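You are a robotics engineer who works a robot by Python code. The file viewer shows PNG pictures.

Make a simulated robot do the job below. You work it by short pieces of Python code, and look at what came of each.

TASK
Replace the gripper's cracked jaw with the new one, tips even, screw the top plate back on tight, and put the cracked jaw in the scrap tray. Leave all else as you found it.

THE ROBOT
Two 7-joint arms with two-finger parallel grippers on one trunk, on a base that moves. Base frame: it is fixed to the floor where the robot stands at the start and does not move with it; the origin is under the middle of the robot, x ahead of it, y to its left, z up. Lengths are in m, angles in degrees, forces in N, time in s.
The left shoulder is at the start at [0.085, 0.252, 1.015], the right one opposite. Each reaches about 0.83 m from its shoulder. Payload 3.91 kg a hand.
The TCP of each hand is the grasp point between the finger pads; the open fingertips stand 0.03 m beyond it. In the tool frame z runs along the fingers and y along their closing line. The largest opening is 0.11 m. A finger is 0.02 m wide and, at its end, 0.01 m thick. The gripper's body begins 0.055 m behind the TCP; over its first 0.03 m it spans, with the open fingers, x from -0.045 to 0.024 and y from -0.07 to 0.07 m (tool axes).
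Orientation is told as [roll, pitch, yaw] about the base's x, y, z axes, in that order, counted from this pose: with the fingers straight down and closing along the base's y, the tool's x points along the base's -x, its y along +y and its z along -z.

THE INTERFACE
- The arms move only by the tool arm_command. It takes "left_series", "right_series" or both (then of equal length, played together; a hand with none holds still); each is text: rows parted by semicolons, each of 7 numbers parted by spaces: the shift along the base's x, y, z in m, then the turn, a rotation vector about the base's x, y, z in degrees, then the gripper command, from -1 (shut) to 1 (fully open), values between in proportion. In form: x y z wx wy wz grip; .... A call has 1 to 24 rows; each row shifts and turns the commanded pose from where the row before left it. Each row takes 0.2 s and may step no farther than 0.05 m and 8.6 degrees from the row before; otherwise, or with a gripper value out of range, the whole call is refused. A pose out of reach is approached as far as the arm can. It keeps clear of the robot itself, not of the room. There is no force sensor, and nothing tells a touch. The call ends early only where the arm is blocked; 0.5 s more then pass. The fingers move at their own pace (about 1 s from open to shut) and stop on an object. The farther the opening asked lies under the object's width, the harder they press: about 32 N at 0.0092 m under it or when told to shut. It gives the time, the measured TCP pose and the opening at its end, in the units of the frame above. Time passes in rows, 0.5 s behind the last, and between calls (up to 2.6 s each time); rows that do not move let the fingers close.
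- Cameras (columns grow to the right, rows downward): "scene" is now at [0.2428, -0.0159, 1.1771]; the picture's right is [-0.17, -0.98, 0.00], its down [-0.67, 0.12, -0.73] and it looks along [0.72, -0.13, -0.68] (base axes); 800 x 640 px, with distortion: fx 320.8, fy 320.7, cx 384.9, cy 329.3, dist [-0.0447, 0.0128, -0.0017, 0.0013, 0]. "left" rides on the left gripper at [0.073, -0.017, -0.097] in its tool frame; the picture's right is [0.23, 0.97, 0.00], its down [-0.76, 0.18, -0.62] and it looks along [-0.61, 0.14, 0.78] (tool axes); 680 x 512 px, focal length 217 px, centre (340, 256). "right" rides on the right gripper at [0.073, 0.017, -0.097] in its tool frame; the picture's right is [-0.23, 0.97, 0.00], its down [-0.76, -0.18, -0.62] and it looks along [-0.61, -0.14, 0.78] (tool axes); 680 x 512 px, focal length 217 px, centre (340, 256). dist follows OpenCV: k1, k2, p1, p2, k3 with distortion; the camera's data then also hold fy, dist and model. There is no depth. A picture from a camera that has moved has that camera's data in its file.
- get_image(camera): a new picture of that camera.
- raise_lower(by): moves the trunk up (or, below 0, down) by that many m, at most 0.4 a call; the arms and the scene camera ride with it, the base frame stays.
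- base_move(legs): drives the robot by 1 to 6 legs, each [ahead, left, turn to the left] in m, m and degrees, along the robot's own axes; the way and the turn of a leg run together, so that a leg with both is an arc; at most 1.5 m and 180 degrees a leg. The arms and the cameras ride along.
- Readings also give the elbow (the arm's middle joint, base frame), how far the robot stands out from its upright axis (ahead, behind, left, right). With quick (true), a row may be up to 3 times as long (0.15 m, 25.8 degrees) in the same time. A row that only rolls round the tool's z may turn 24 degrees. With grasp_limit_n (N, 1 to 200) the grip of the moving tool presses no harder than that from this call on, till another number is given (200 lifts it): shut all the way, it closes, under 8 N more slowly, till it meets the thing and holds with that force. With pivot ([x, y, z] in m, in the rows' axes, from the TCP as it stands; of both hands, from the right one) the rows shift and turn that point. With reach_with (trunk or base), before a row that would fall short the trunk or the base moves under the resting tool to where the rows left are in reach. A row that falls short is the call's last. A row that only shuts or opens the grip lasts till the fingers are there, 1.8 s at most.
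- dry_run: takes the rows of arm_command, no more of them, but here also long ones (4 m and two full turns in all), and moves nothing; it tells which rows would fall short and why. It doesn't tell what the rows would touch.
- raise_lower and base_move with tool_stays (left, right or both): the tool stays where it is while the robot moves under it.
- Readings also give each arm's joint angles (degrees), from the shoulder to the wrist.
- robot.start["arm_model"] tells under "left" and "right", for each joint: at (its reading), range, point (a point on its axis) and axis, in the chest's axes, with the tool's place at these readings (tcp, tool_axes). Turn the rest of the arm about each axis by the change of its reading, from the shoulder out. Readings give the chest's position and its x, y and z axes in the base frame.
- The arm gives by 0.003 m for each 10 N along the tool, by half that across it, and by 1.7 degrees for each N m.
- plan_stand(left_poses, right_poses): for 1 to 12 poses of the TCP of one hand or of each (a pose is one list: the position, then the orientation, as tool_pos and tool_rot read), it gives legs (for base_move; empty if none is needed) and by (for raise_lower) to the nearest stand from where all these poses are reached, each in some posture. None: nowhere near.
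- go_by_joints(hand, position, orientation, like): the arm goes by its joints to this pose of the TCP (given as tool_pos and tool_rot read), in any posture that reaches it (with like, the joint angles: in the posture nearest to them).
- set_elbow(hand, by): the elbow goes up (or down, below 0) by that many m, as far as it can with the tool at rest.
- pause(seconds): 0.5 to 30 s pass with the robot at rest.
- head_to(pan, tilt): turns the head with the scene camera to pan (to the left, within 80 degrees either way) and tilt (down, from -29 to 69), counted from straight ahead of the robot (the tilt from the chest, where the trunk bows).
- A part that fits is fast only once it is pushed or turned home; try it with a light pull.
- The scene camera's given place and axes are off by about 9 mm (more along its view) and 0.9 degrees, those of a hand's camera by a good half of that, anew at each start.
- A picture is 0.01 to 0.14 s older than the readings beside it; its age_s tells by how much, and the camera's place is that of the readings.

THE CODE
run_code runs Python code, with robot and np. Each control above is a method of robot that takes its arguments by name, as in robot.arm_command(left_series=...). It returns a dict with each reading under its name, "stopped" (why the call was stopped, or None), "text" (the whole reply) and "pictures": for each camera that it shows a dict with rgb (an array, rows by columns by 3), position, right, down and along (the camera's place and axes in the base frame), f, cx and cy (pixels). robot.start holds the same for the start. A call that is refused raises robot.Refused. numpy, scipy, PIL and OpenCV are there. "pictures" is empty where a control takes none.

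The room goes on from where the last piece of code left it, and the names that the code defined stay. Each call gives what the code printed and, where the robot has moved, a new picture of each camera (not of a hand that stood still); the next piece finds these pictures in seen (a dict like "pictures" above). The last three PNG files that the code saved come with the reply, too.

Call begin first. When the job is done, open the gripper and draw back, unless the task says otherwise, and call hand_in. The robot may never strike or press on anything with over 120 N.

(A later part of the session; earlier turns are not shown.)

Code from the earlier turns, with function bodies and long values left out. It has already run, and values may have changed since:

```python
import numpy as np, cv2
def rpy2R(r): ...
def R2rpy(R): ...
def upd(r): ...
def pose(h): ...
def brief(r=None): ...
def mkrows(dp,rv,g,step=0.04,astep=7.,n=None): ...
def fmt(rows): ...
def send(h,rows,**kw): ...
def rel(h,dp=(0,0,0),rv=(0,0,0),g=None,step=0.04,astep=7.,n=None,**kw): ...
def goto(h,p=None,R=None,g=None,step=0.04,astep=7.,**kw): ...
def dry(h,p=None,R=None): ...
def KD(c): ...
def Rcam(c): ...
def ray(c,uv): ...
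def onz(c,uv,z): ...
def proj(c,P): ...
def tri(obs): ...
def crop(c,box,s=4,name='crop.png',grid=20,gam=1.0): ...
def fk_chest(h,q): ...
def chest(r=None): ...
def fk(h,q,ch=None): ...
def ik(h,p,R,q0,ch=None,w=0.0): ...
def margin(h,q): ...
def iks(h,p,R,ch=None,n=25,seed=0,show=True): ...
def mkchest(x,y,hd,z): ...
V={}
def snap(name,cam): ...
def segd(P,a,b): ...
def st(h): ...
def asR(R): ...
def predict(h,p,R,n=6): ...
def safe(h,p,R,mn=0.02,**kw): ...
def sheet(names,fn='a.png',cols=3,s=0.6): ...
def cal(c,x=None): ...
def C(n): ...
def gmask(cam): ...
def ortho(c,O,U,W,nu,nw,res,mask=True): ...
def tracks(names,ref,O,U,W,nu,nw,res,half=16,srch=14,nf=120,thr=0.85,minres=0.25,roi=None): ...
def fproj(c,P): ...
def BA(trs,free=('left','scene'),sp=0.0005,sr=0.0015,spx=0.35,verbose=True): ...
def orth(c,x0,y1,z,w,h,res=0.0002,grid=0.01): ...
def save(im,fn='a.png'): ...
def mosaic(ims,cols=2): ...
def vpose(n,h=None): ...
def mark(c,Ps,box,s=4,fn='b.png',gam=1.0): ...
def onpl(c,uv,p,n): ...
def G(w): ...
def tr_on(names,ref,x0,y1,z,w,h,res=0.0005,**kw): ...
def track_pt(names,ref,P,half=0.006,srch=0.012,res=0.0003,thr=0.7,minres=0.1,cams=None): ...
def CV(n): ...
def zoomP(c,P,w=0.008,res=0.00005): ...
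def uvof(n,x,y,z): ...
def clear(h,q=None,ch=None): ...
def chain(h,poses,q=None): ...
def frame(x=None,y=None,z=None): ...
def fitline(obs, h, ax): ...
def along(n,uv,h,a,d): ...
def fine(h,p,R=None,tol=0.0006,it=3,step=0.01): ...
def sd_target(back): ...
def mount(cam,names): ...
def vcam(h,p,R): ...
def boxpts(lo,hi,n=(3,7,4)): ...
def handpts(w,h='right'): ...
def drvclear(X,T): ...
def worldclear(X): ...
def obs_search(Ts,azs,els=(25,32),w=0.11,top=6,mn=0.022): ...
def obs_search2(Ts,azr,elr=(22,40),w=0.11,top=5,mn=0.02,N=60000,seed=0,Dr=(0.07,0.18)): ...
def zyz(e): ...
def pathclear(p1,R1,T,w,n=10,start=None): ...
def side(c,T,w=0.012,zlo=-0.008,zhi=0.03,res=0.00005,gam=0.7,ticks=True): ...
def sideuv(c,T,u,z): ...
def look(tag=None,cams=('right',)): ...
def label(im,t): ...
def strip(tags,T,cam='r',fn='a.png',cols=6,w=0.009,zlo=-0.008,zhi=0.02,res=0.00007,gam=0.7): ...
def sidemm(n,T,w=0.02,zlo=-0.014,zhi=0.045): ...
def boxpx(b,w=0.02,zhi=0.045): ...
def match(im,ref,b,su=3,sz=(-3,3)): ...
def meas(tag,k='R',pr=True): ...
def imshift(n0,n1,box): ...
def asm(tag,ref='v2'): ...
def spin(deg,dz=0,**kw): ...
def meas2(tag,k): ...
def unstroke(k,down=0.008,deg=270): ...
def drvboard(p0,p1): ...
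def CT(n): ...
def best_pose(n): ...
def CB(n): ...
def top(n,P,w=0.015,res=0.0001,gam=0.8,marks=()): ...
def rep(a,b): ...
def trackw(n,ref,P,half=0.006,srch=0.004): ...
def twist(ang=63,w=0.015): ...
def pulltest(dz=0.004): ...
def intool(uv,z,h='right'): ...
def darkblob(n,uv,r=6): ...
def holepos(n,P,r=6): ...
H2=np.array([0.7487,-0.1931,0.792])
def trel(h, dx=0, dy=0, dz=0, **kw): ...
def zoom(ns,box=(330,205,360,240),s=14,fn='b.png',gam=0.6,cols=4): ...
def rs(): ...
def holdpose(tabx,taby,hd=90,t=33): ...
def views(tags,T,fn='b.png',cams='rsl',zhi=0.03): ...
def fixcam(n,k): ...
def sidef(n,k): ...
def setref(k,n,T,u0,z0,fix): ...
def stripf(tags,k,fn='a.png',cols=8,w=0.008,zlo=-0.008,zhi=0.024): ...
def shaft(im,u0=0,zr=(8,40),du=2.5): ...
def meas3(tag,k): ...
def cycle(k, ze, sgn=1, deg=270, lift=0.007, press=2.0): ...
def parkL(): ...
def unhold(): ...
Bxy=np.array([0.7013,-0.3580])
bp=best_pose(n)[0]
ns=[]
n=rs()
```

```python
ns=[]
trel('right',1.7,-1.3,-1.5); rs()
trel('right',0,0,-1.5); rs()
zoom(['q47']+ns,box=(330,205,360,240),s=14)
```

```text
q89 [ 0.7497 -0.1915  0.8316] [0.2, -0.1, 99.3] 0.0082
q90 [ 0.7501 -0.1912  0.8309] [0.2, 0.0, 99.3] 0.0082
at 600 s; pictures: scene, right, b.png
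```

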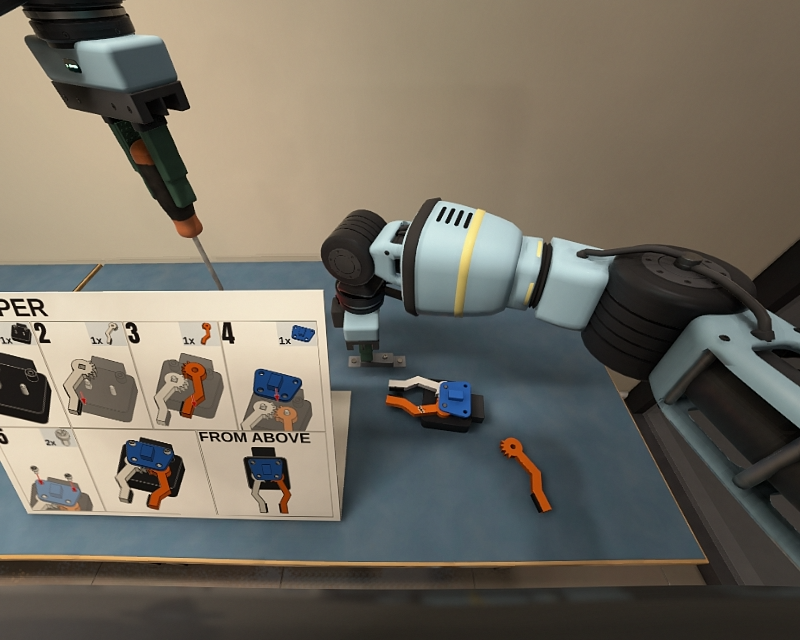

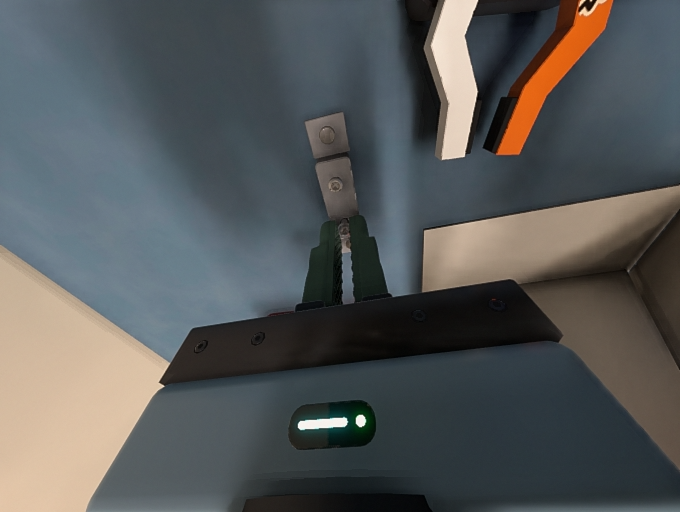

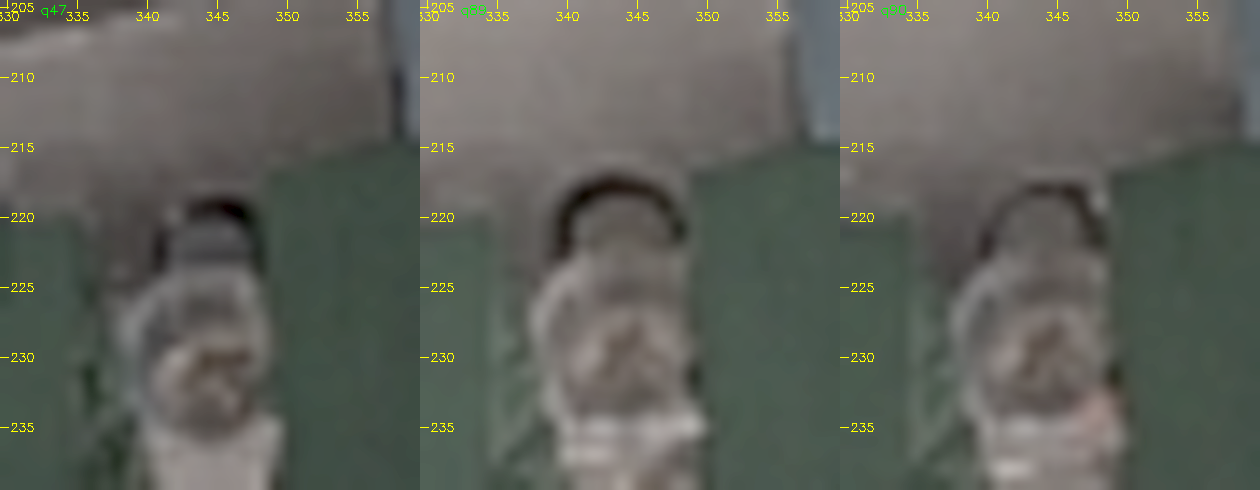

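```python
ns=[]
for d in (2,2,1.5):
    trel('right',0,0,-d); rs()
zoom(ns,box=(325,192,365,240),s=11)
```

```text
q91 [ 0.7507 -0.191   0.8296] [0.2, 0.1, 99.4] 0.0082
q92 [ 0.7503 -0.1914  0.8269] [0.2, 0.0, 99.4] 0.0082
q93 [ 0.7493 -0.1912  0.826 ] [0.2, 0.0, 99.4] 0.0082
at 602 s; pictures: scene, right, b.png
```

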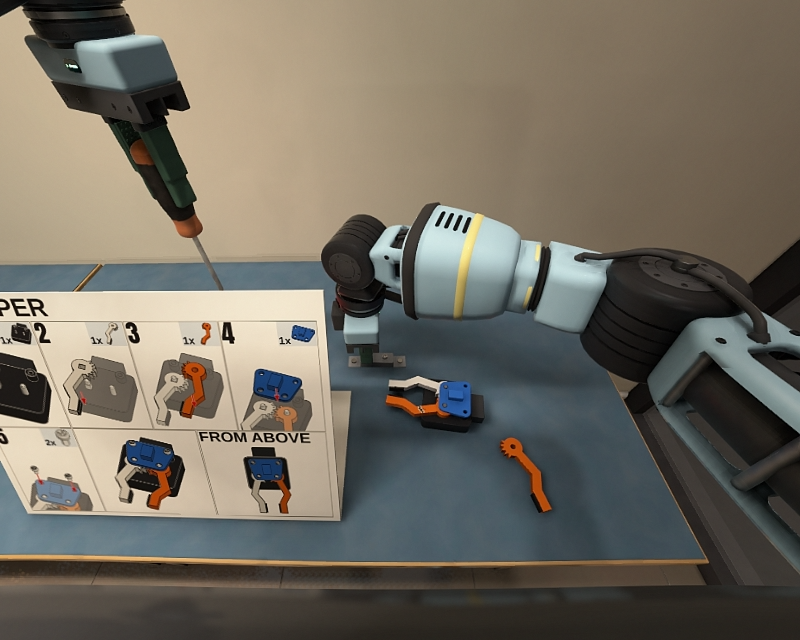

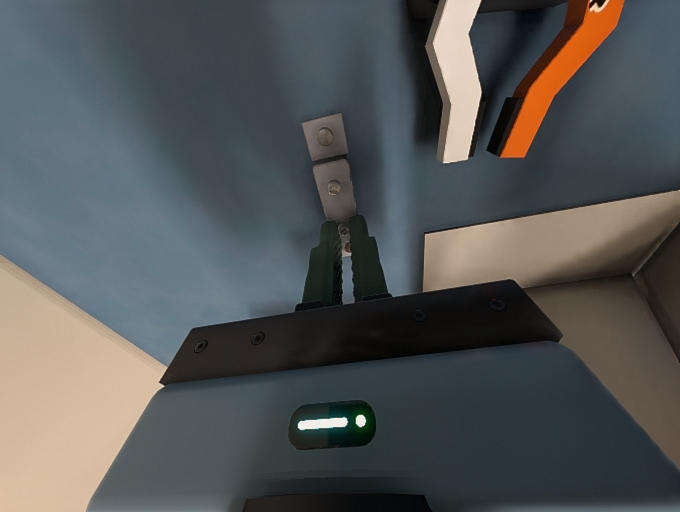

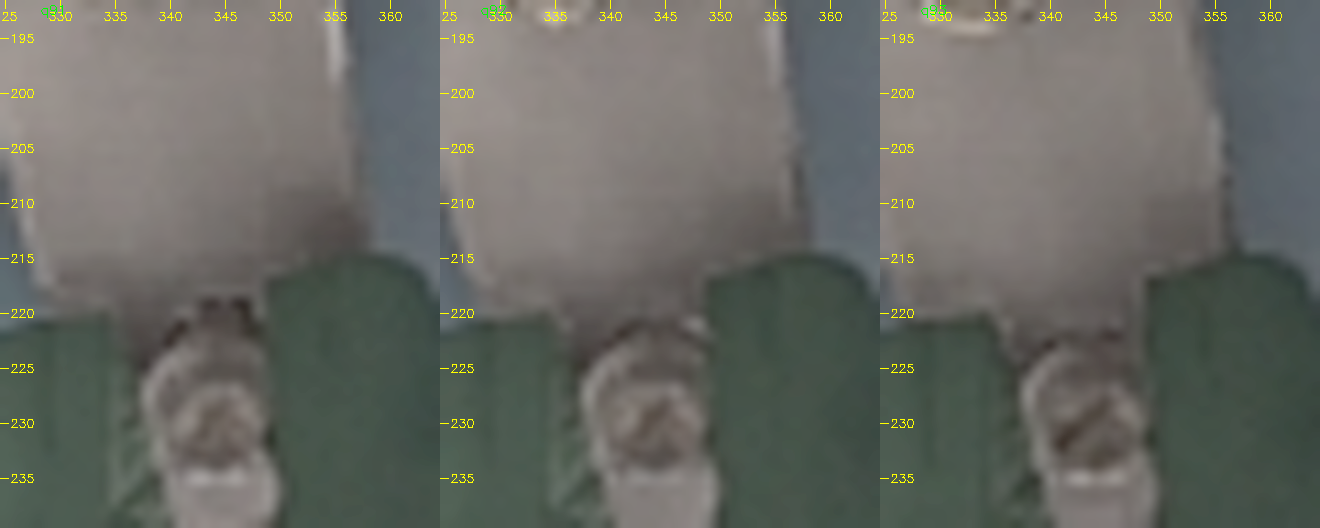

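```python
ns=[]
trel('right',0,0,-0.8); rel('right',g=G(0.018),n=3); rs(); HOLD2=best_pose(ns[-1])
trel('right',0,0,25,step=0.008); rs(); zoom(ns,box=(315,155,375,245),s=7)
safe('right',[0.74,-0.23,0.89],[0,0,95])
safe('right',[0.678,-0.342,0.88],[0,0,91.5],g=G(0.032)); st('right'); snap('r71','right')
save(top('r71',[0.678,-0.33,0.8187],w=0.05,res=0.000125,marks=[best_pose('r71')[0]]))
```

```text
q94 [ 0.7501 -0.1914  0.8242] [0.2, 0.0, 99.4] 0.0181
q95 [ 0.75   -0.1922  0.8497] [0.2, 0.0, 99.4] 0.0181
right [0.6769, -0.3438, 0.8775] [-0.1, -0.1, 91.3] 0.032 q [116.6, 31.6, -89.4, 113.1, 86.3, -89.9, -1.5] elb [0.6476, -0.6496, 1.0691] {'up': 0.379, 'fore': 0.101, 'wr': 0.119, 'body': 0.115, 'fing': 0.15, 'cam': 0.211, 'tab': 0.164}
at 606 s; pictures: scene, right, b.png, a.png
```

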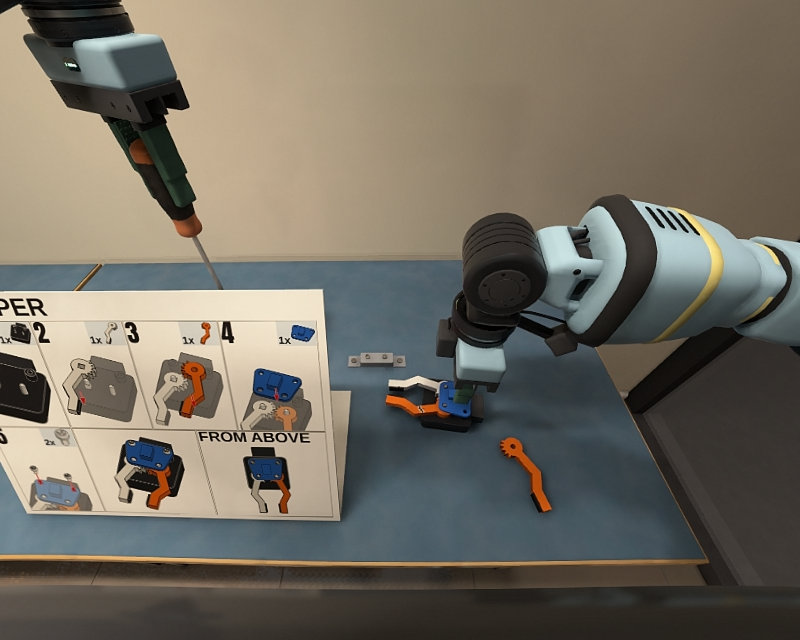

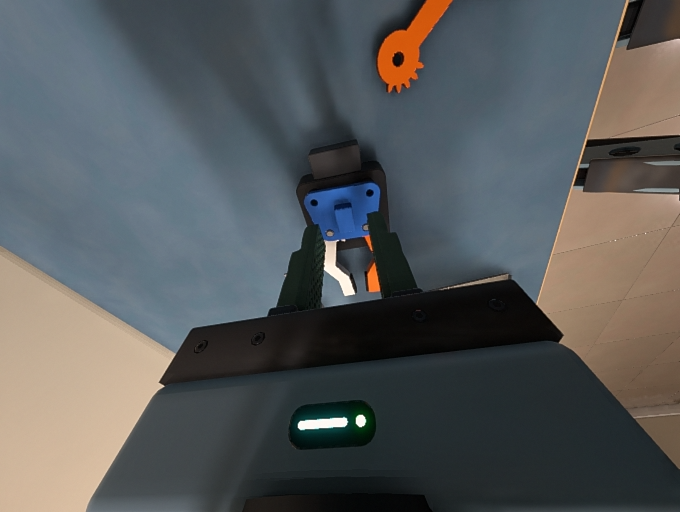

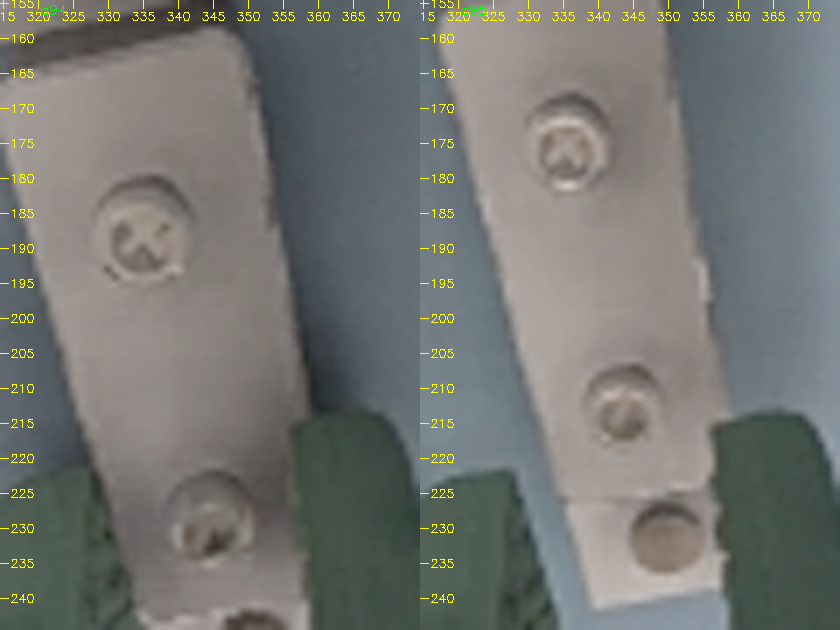

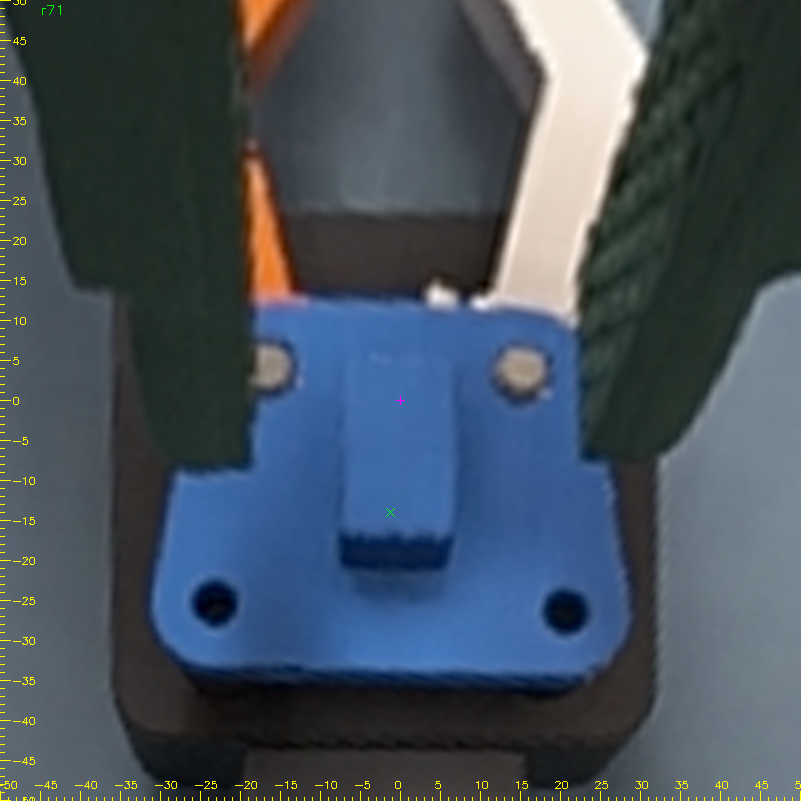

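```python
ns=[]
bp=best_pose('r71')[0]; rel('right',[0.6773-bp[0],-0.340-bp[1],0.862-bp[2]],[0,0,-2.4],g=G(0.026),step=0.008); n=rs()
bp=best_pose(n)[0]; rel('right',[(0.6773-bp[0])*0.6,(-0.340-bp[1])*0.6,0.8515-bp[2]],step=0.003); rs()
rel('right',g=-1,n=1,grasp_limit_n=15); rel('right',n=2); rs()
for d in (3,3,4):
    trel('right',0,0,d,step=0.001); rs()
PL=list(ns)
zoom(ns,box=(270,150,420,290),s=4,cols=3,gam=0.7)
```

```text
q96 [ 0.6789 -0.338   0.8627] [-0.1, 0.3, 89.0] 0.026
q97 [ 0.6781 -0.3396  0.8513] [-0.1, 0.3, 89.0] 0.026
q98 [ 0.6782 -0.3395  0.8512] [-0.1, 0.3, 89.0] 0.0132
q99 [ 0.6772 -0.3399  0.8547] [-0.1, 0.3, 89.0] 0.0132
q100 [ 0.6773 -0.3384  0.8582] [-0.1, 0.3, 89.0] 0.0132
q101 [ 0.6779 -0.3402  0.8622] [-0.1, 0.3, 89.0] 0.0132
at 613 s; pictures: scene, right, b.png
```

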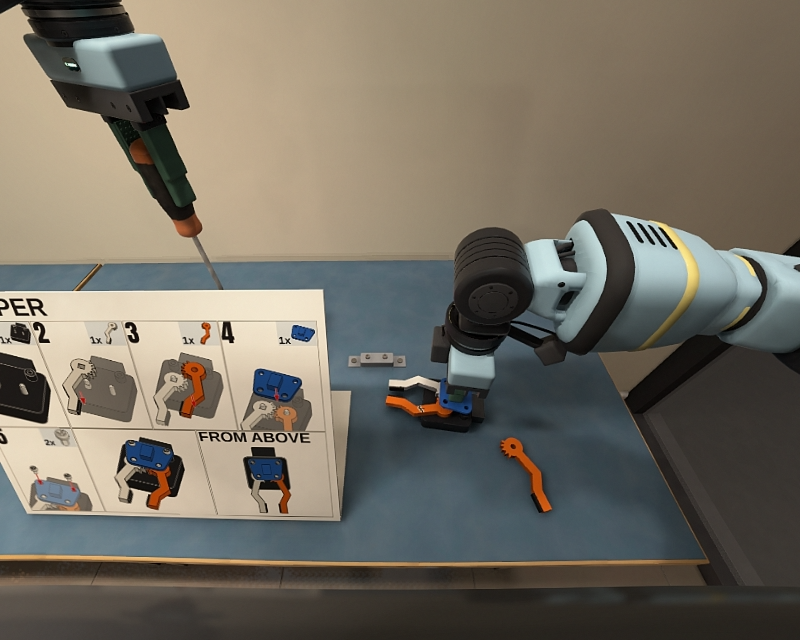

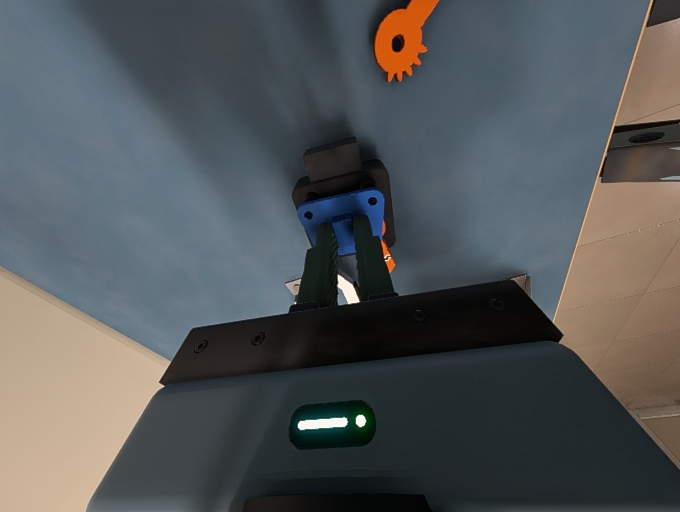

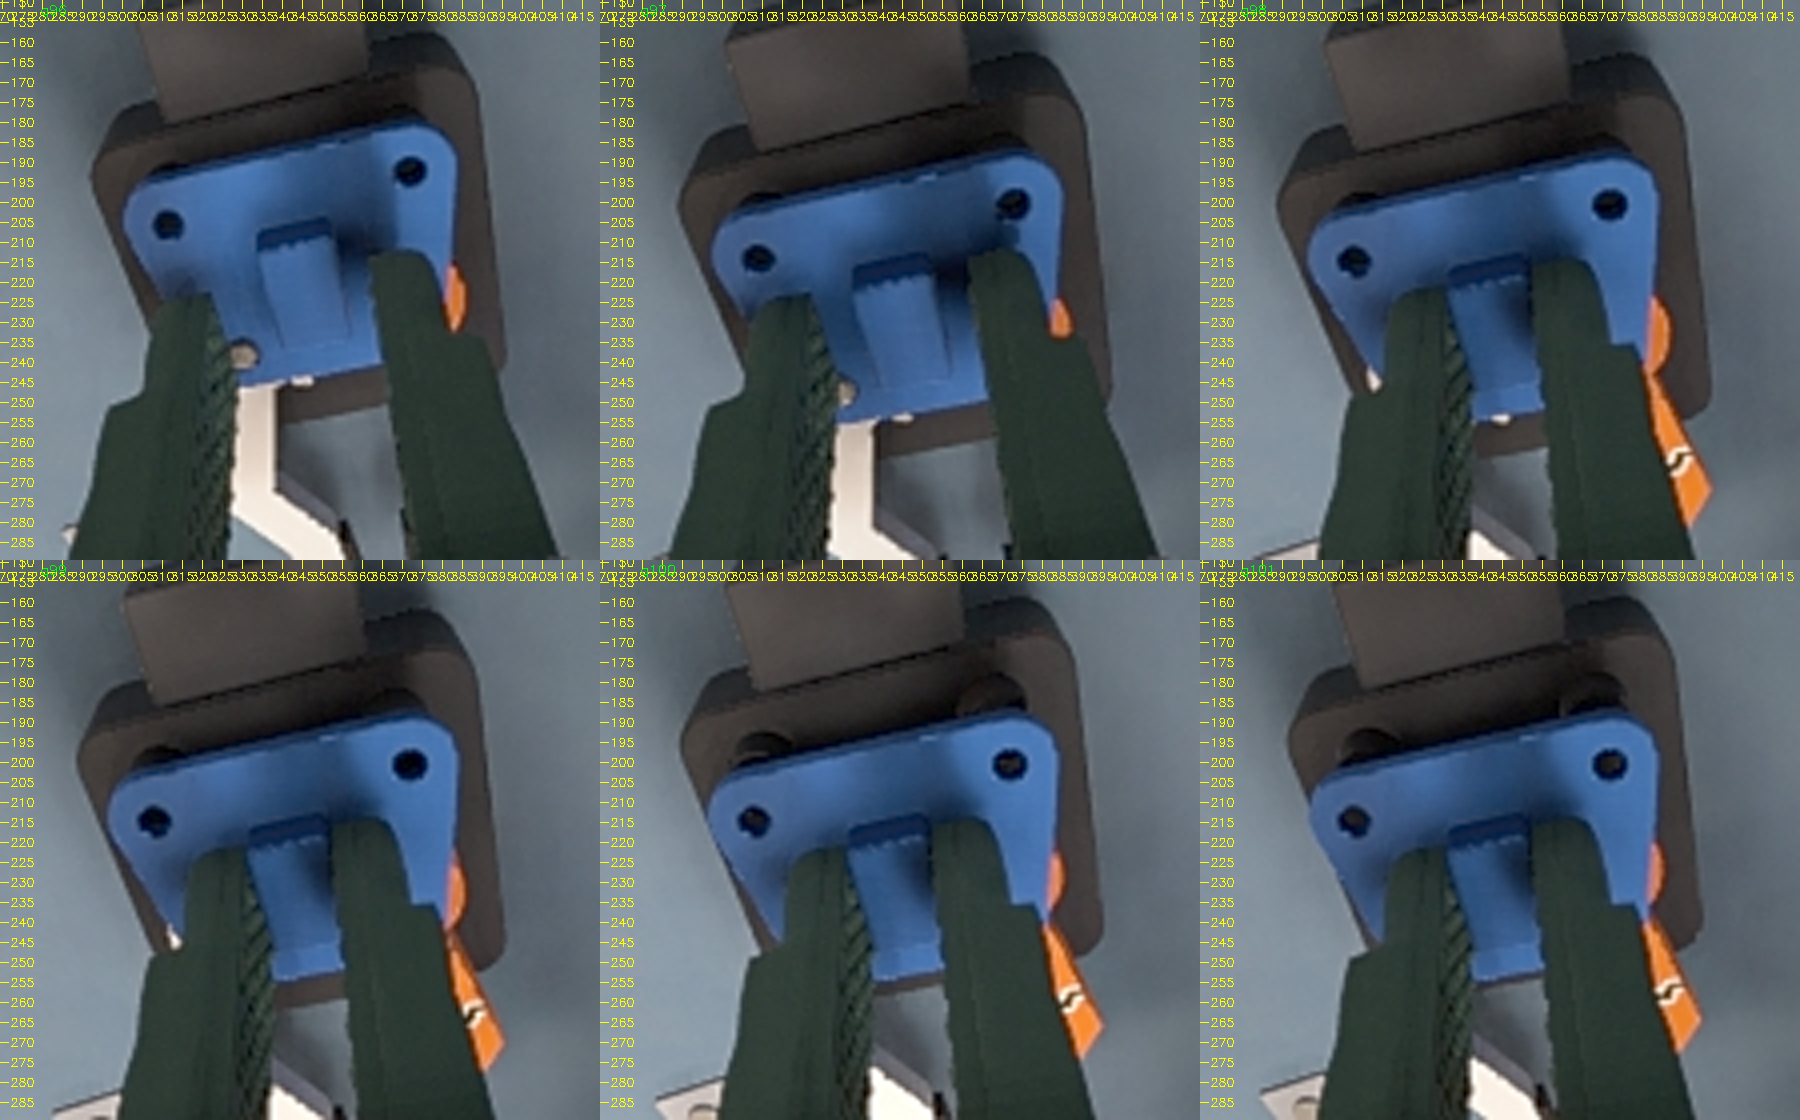

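```python
ns=[]
trel('right',0,0,10,step=0.004); PL.append(rs())
safe('right',[0.77,-0.38,0.875],[0,0,89],step=0.025); 
goto('right',[0.77,-0.38,0.822],step=0.012); rs()
for d in (3,2,1.5,1):
    trel('right',0,0,-d,step=0.0015); rs(); print('   plate in hand',imshift(PL[-1],ns[-1],(362,190,384,210)),'newjaw',imshift(ns[-2],ns[-1],(440,120,600,260)))
```

```text
q102 [ 0.6778 -0.34    0.873 ] [-0.1, 0.3, 89.0] 0.0132
q103 [ 0.7699 -0.3786  0.8212] [0.2, -0.3, 88.9] 0.0132
q104 [ 0.7711 -0.3783  0.817 ] [0.2, -0.3, 88.9] 0.0132
   plate in hand [-0.18  0.15] newjaw [2.53 2.12]
q105 [ 0.771  -0.3789  0.8175] [0.1, -0.3, 88.9] 0.0132
   plate in hand [-0.17  0.17] newjaw [0.97 0.51]
q106 [ 0.7703 -0.379   0.8175] [-0.1, -0.4, 89.0] 0.0132
   plate in hand [-0.19  0.2 ] newjaw [0.17 0.17]
q107 [ 0.7703 -0.3792  0.8174] [-0.1, -0.4, 89.0] 0.0132
   plate in hand [-0.2   0.22] newjaw [-0.05  0.19]
at 619 s; pictures: scene, right
```

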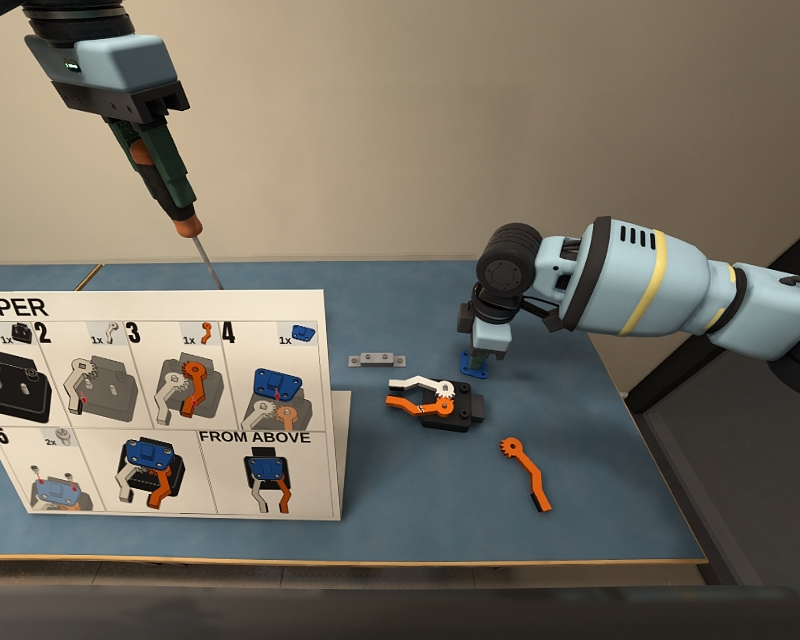

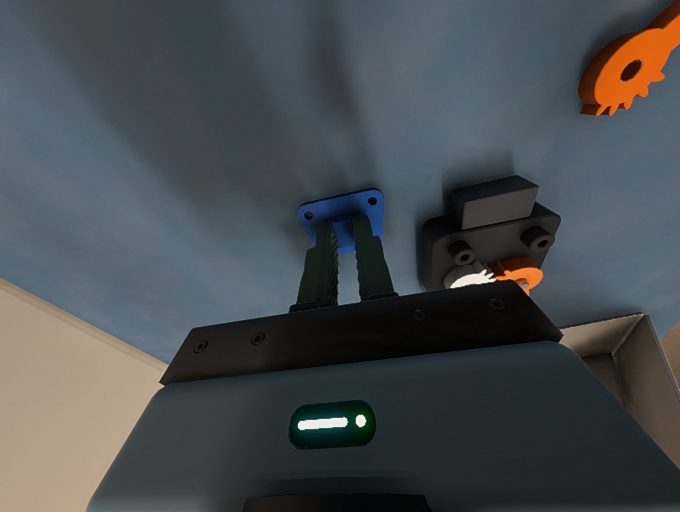

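```python
ns=[]
trel('right',0,0,2.5,step=0.002); rel('right',g=G(0.026),n=3); n=rs(); PLATE=best_pose(n); PLrel=n
trel('right',0,0,30,step=0.01); rs()
safe('right',[0.74,-0.35,0.885],[0,0,89],g=G(0.09))
safe('right',[0.677,-0.275,0.872],[0,0,89]); snap('r72','right'); st('right')
safe('right',[0.676,-0.33,0.872],[0,0,89]); snap('r73','right')
save(mosaic([top(n,[0.677,-0.305,0.812],w=0.068,res=0.00017) for n in ['r72','r73']]))
```

```text
q108 [ 0.7704 -0.379   0.8155] [0.0, -0.2, 88.8] 0.0261
q109 [ 0.7705 -0.3792  0.8455] [0.0, -0.2, 88.8] 0.0261
right [0.6762, -0.2733, 0.8727] [-0.2, 0.5, 89.4] 0.0895 q [116.1, 19.1, -89.8, 103.6, 85.7, -90.2, 3.5] elb [0.6589, -0.5771, 1.0668] {'up': 0.334, 'fore': 0.032, 'wr': 0.049, 'body': 0.042, 'fing': 0.078, 'cam': 0.141, 'tab': 0.161}
at 624 s; pictures: scene, right, a.png
```

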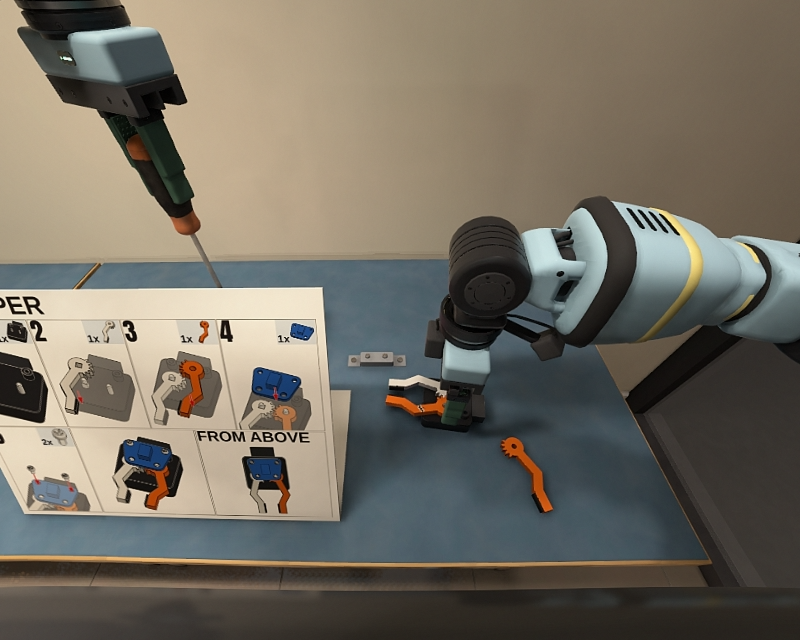

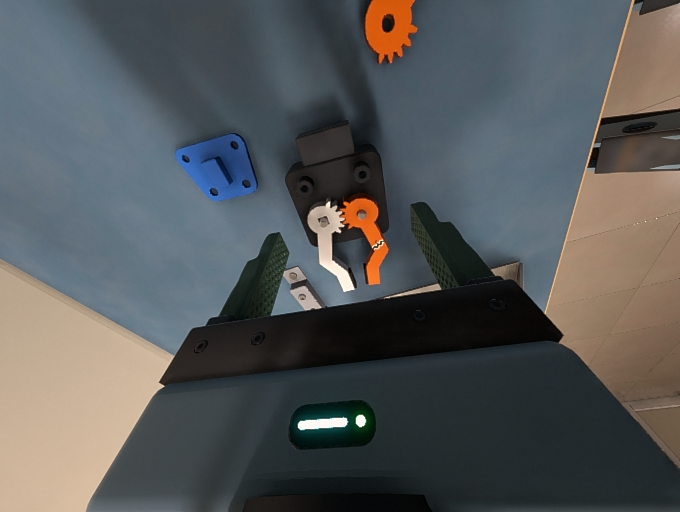

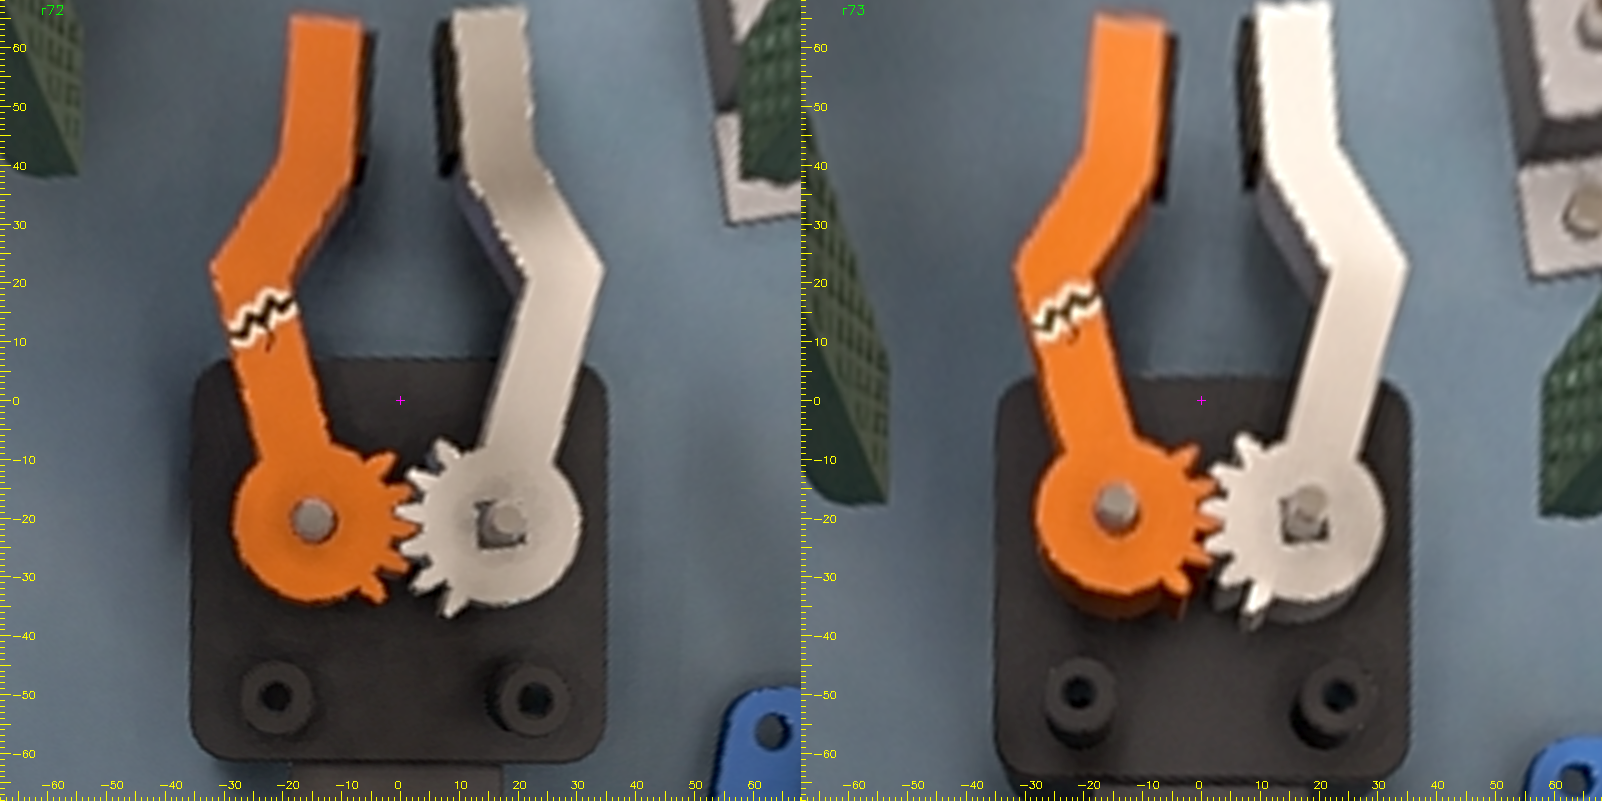

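```python
ns=[]
JG=np.array([0.6556,-0.2993])
safe('right',[*JG,0.853],[0,0,104.2],g=G(0.024),step=0.015); n=rs()
save(top(n,[*JG,0.812],w=0.045,res=0.00015,marks=[best_pose(n)[0]]))
bp=best_pose(n)[0]; print(bp, st('right'))
```

```text
q110 [ 0.6563 -0.3005  0.8528] [0.4, 0.1, 104.4] 0.0697
right [0.6562, -0.3007, 0.853] [0.4, 0.1, 104.4] 0.0697 q [115.4, 24.0, -91.8, 110.8, 84.3, -88.2, -9.1] elb [0.6577, -0.6096, 1.0589] {'up': 0.352, 'fore': 0.052, 'wr': 0.072, 'body': 0.08, 'fing': 0.119, 'cam': 0.171, 'tab': 0.139}
[ 0.65627782 -0.30051672  0.8527809 ] None
at 626 s; pictures: scene, right, a.png
```

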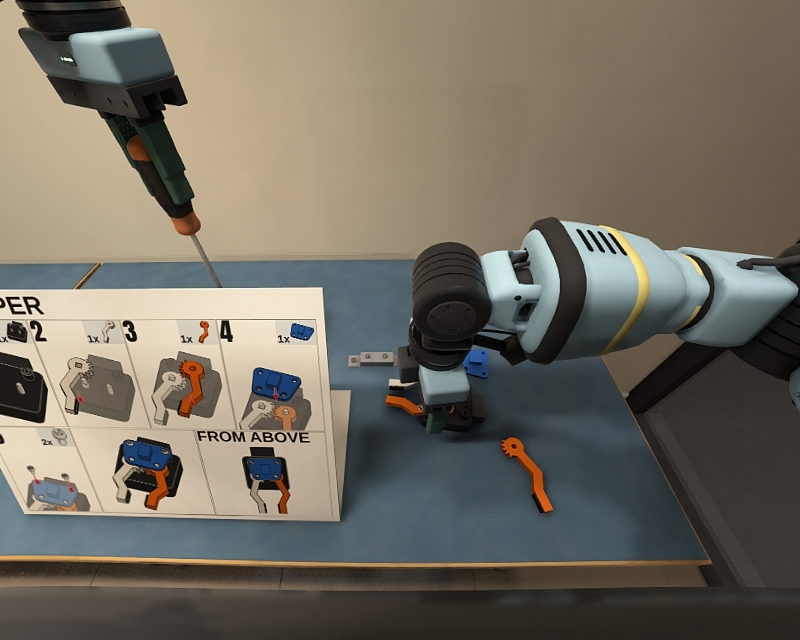

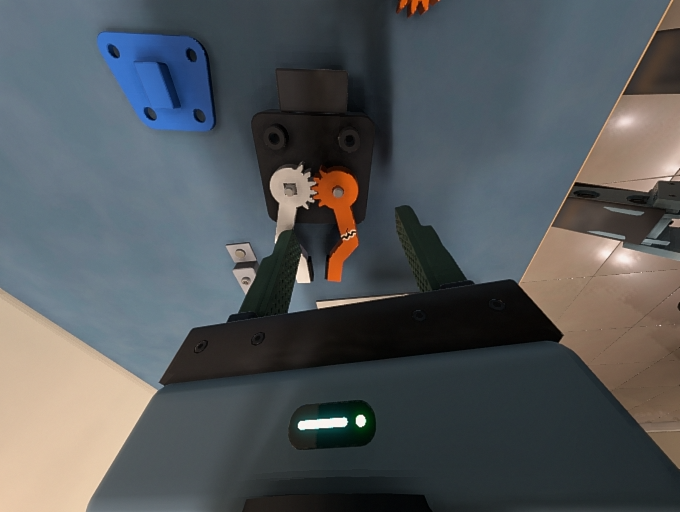

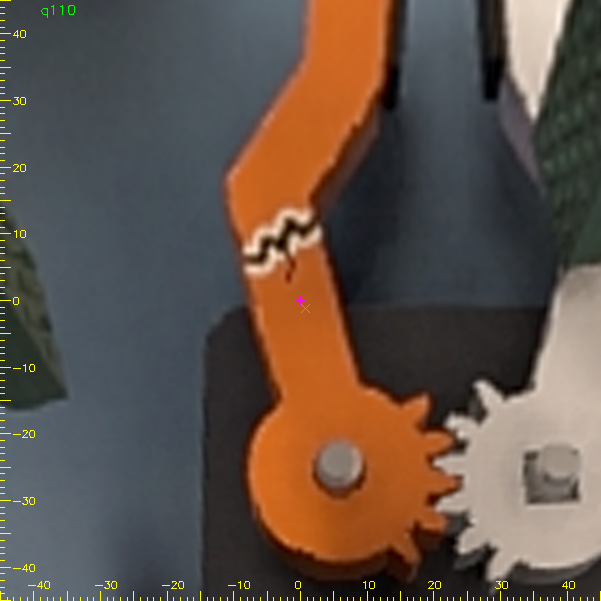

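```python
ns=[]
rel('right',[-0.0017,0.0006,0],g=G(0.024),n=6); n=rs(); assert V[n]['rd']['right_opening']<0.027
rel('right',[0,0,0.8368-best_pose(n)[0][2]],step=0.004); rs()
zoom(ns,box=(270,150,420,290),s=5,gam=0.7)
```

```text
q111 [ 0.6544 -0.3009  0.8532] [0.4, 0.2, 104.5] 0.0238
q112 [ 0.6537 -0.3003  0.8357] [0.4, 0.2, 104.5] 0.0238
at 630 s; pictures: scene, right, b.png
```

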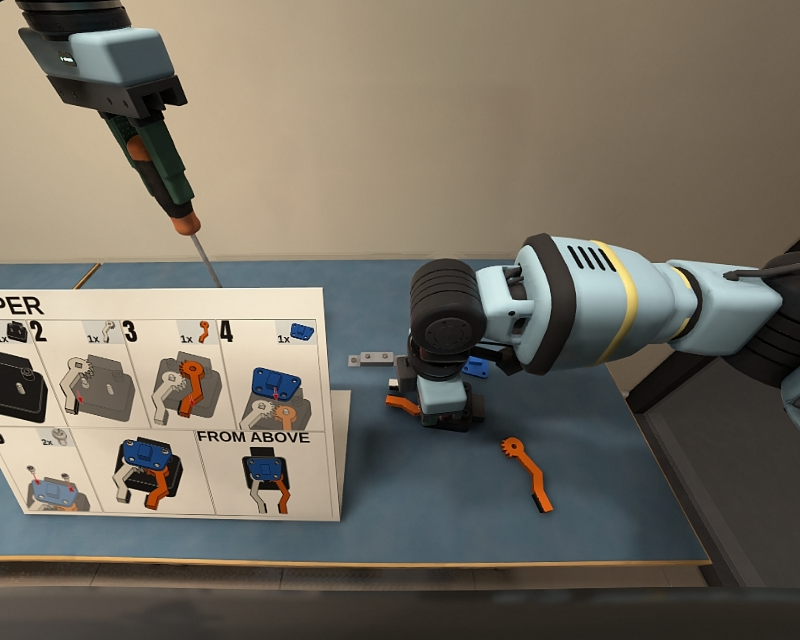

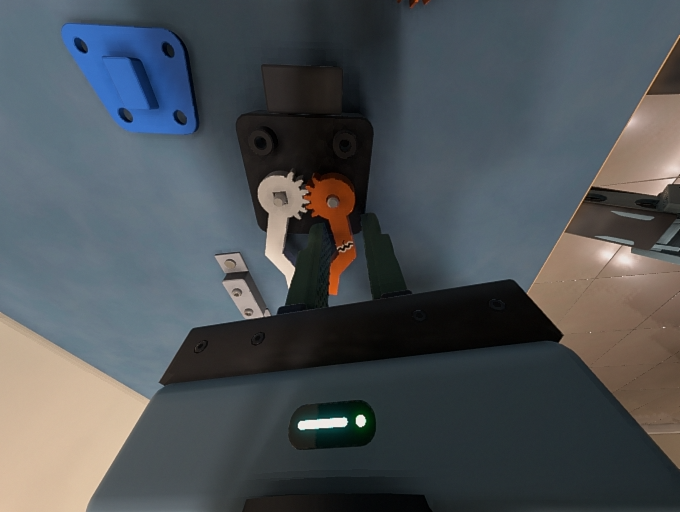

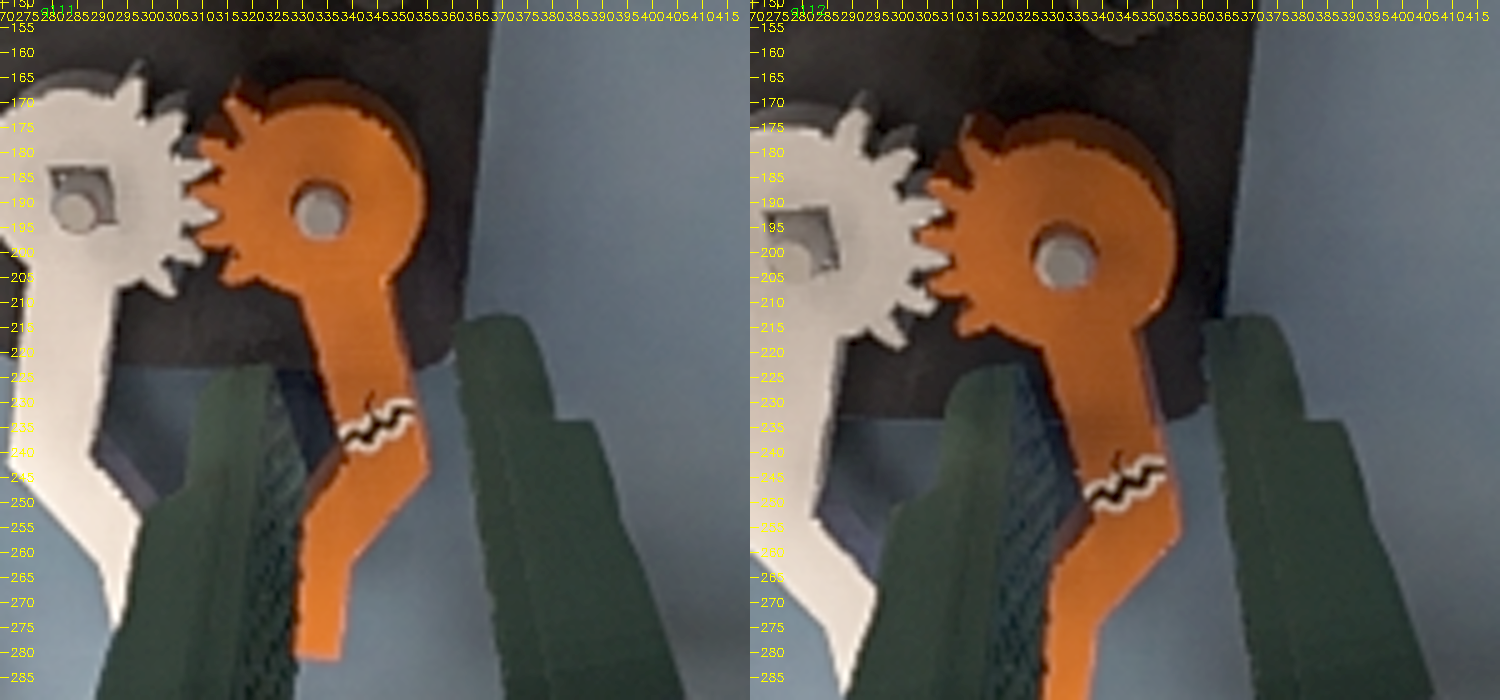

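```python
print(intool((340.8,230),0.0237),intool((338.3,220),0.0237),intool((332.4,200.5),0.0237))
ns=[]
trel('right',0,-1.6,0.5); rs()
rel('right',g=-1,n=1,grasp_limit_n=15); rel('right',n=2); rs()
for d in (3,3,4,4):
    trel('right',0,0,d,step=0.001); rs()
JL=list(ns)
zoom(ns,box=(245,120,385,260),s=4,cols=3,gam=0.7)
```

```text
[ 0.00451775 -0.00167756  0.0237    ] [ 0.01220951 -0.00155705  0.0237    ] [ 0.02602333 -0.00195139  0.0237    ]
q113 [ 0.6553 -0.3004  0.8367] [0.4, 0.2, 104.5] 0.0238
q114 [ 0.655  -0.3004  0.8367] [0.4, 0.2, 104.5] 0.0116
q115 [ 0.6542 -0.3     0.8392] [0.4, 0.2, 104.5] 0.0116
q116 [ 0.6552 -0.2992  0.841 ] [0.4, 0.2, 104.4] 0.0116
q117 [ 0.6553 -0.2998  0.8464] [0.4, 0.2, 104.5] 0.0116
q118 [ 0.6549 -0.3008  0.8515] [0.3, 0.2, 104.5] 0.0116
at 637 s; pictures: scene, right, b.png
```

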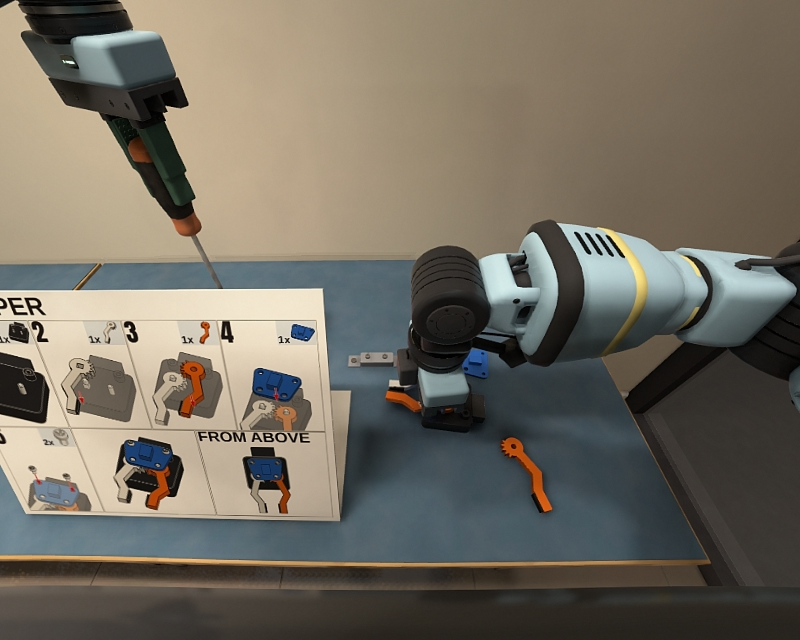

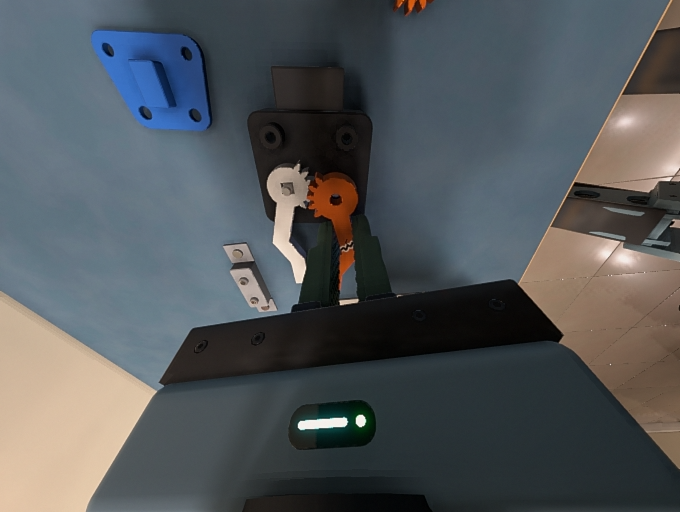

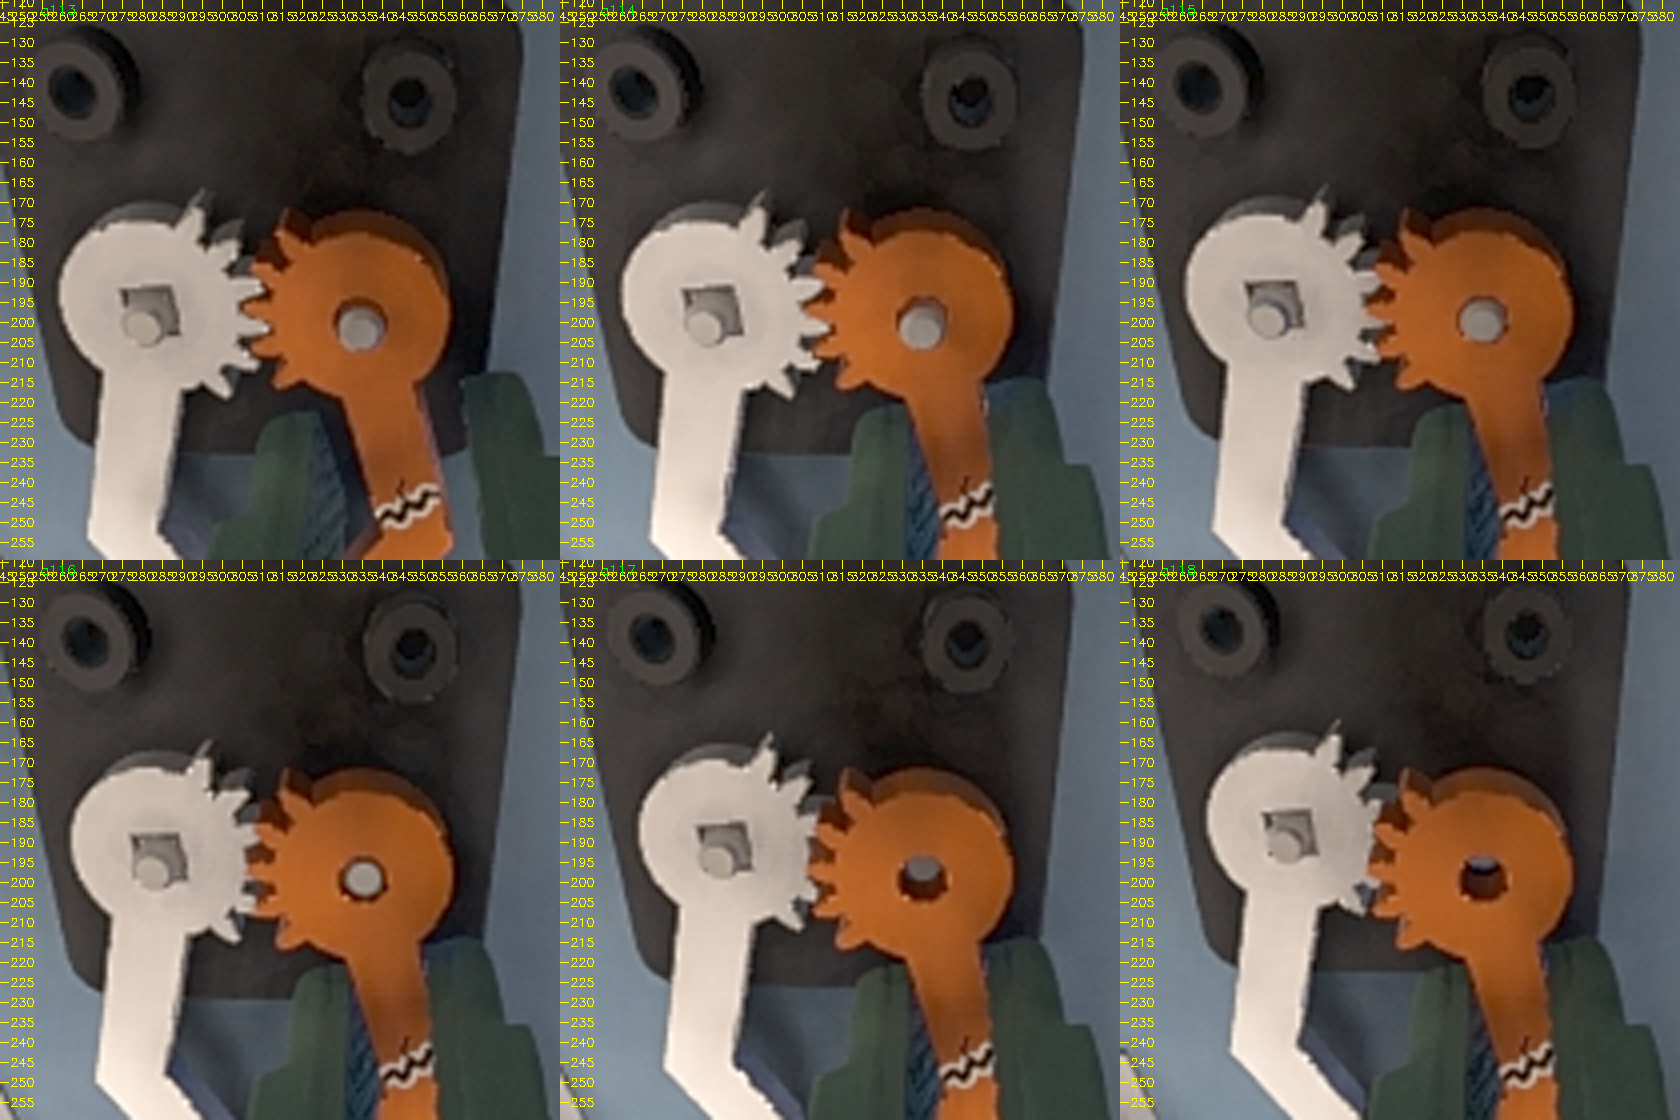

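```python
ns=[]
trel('right',0,0,5,step=0.002); JL.append(rs()); trel('right',0,0,10,step=0.003); JL.append(rs())
safe('right',[0.70,-0.40,0.885],[0,0,104],step=0.025); safe('right',[0.79,-0.49,0.86],[0,0,104],step=0.025)
goto('right',[0.79,-0.49,0.819],step=0.012); rs()
for d in (3,2,1.5):
    trel('right',0,0,-d,step=0.0015); n=rs()
    if best_pose(n)[0][2]<0.8128: break
print(imshift(JL[-1],ns[-1],(312,175,358,215)))
rel('right',g=G(0.028),n=4); n=rs(); CRK=best_pose(n)
trel('right',0,0,50,step=0.015); rs()
print(dry('right',[0.60,-0.45,0.87],[0,0,160]))
```

```text
q119 [ 0.6543 -0.3006  0.8556] [0.4, 0.2, 104.5] 0.0116
q120 [ 0.6541 -0.3003  0.8648] [0.4, 0.2, 104.5] 0.0116
q121 [ 0.7868 -0.4898  0.8184] [-0.2, 0.2, 103.9] 0.0116
q122 [ 0.787  -0.4907  0.8157] [-0.2, 0.2, 103.9] 0.0116
q123 [ 0.789  -0.4899  0.8149] [-0.2, 0.2, 103.9] 0.0116
q124 [ 0.7884 -0.4901  0.814 ] [-0.3, 0.1, 103.9] 0.0116
[-0.38 -0.42]
q125 [ 0.7892 -0.4908  0.813 ] [-0.3, 0.1, 103.9] 0.0283
q126 [ 0.7877 -0.4908  0.8646] [-0.3, 0.0, 103.9] 0.0283
every row is in reach
at 648 s; pictures: scene, right
```

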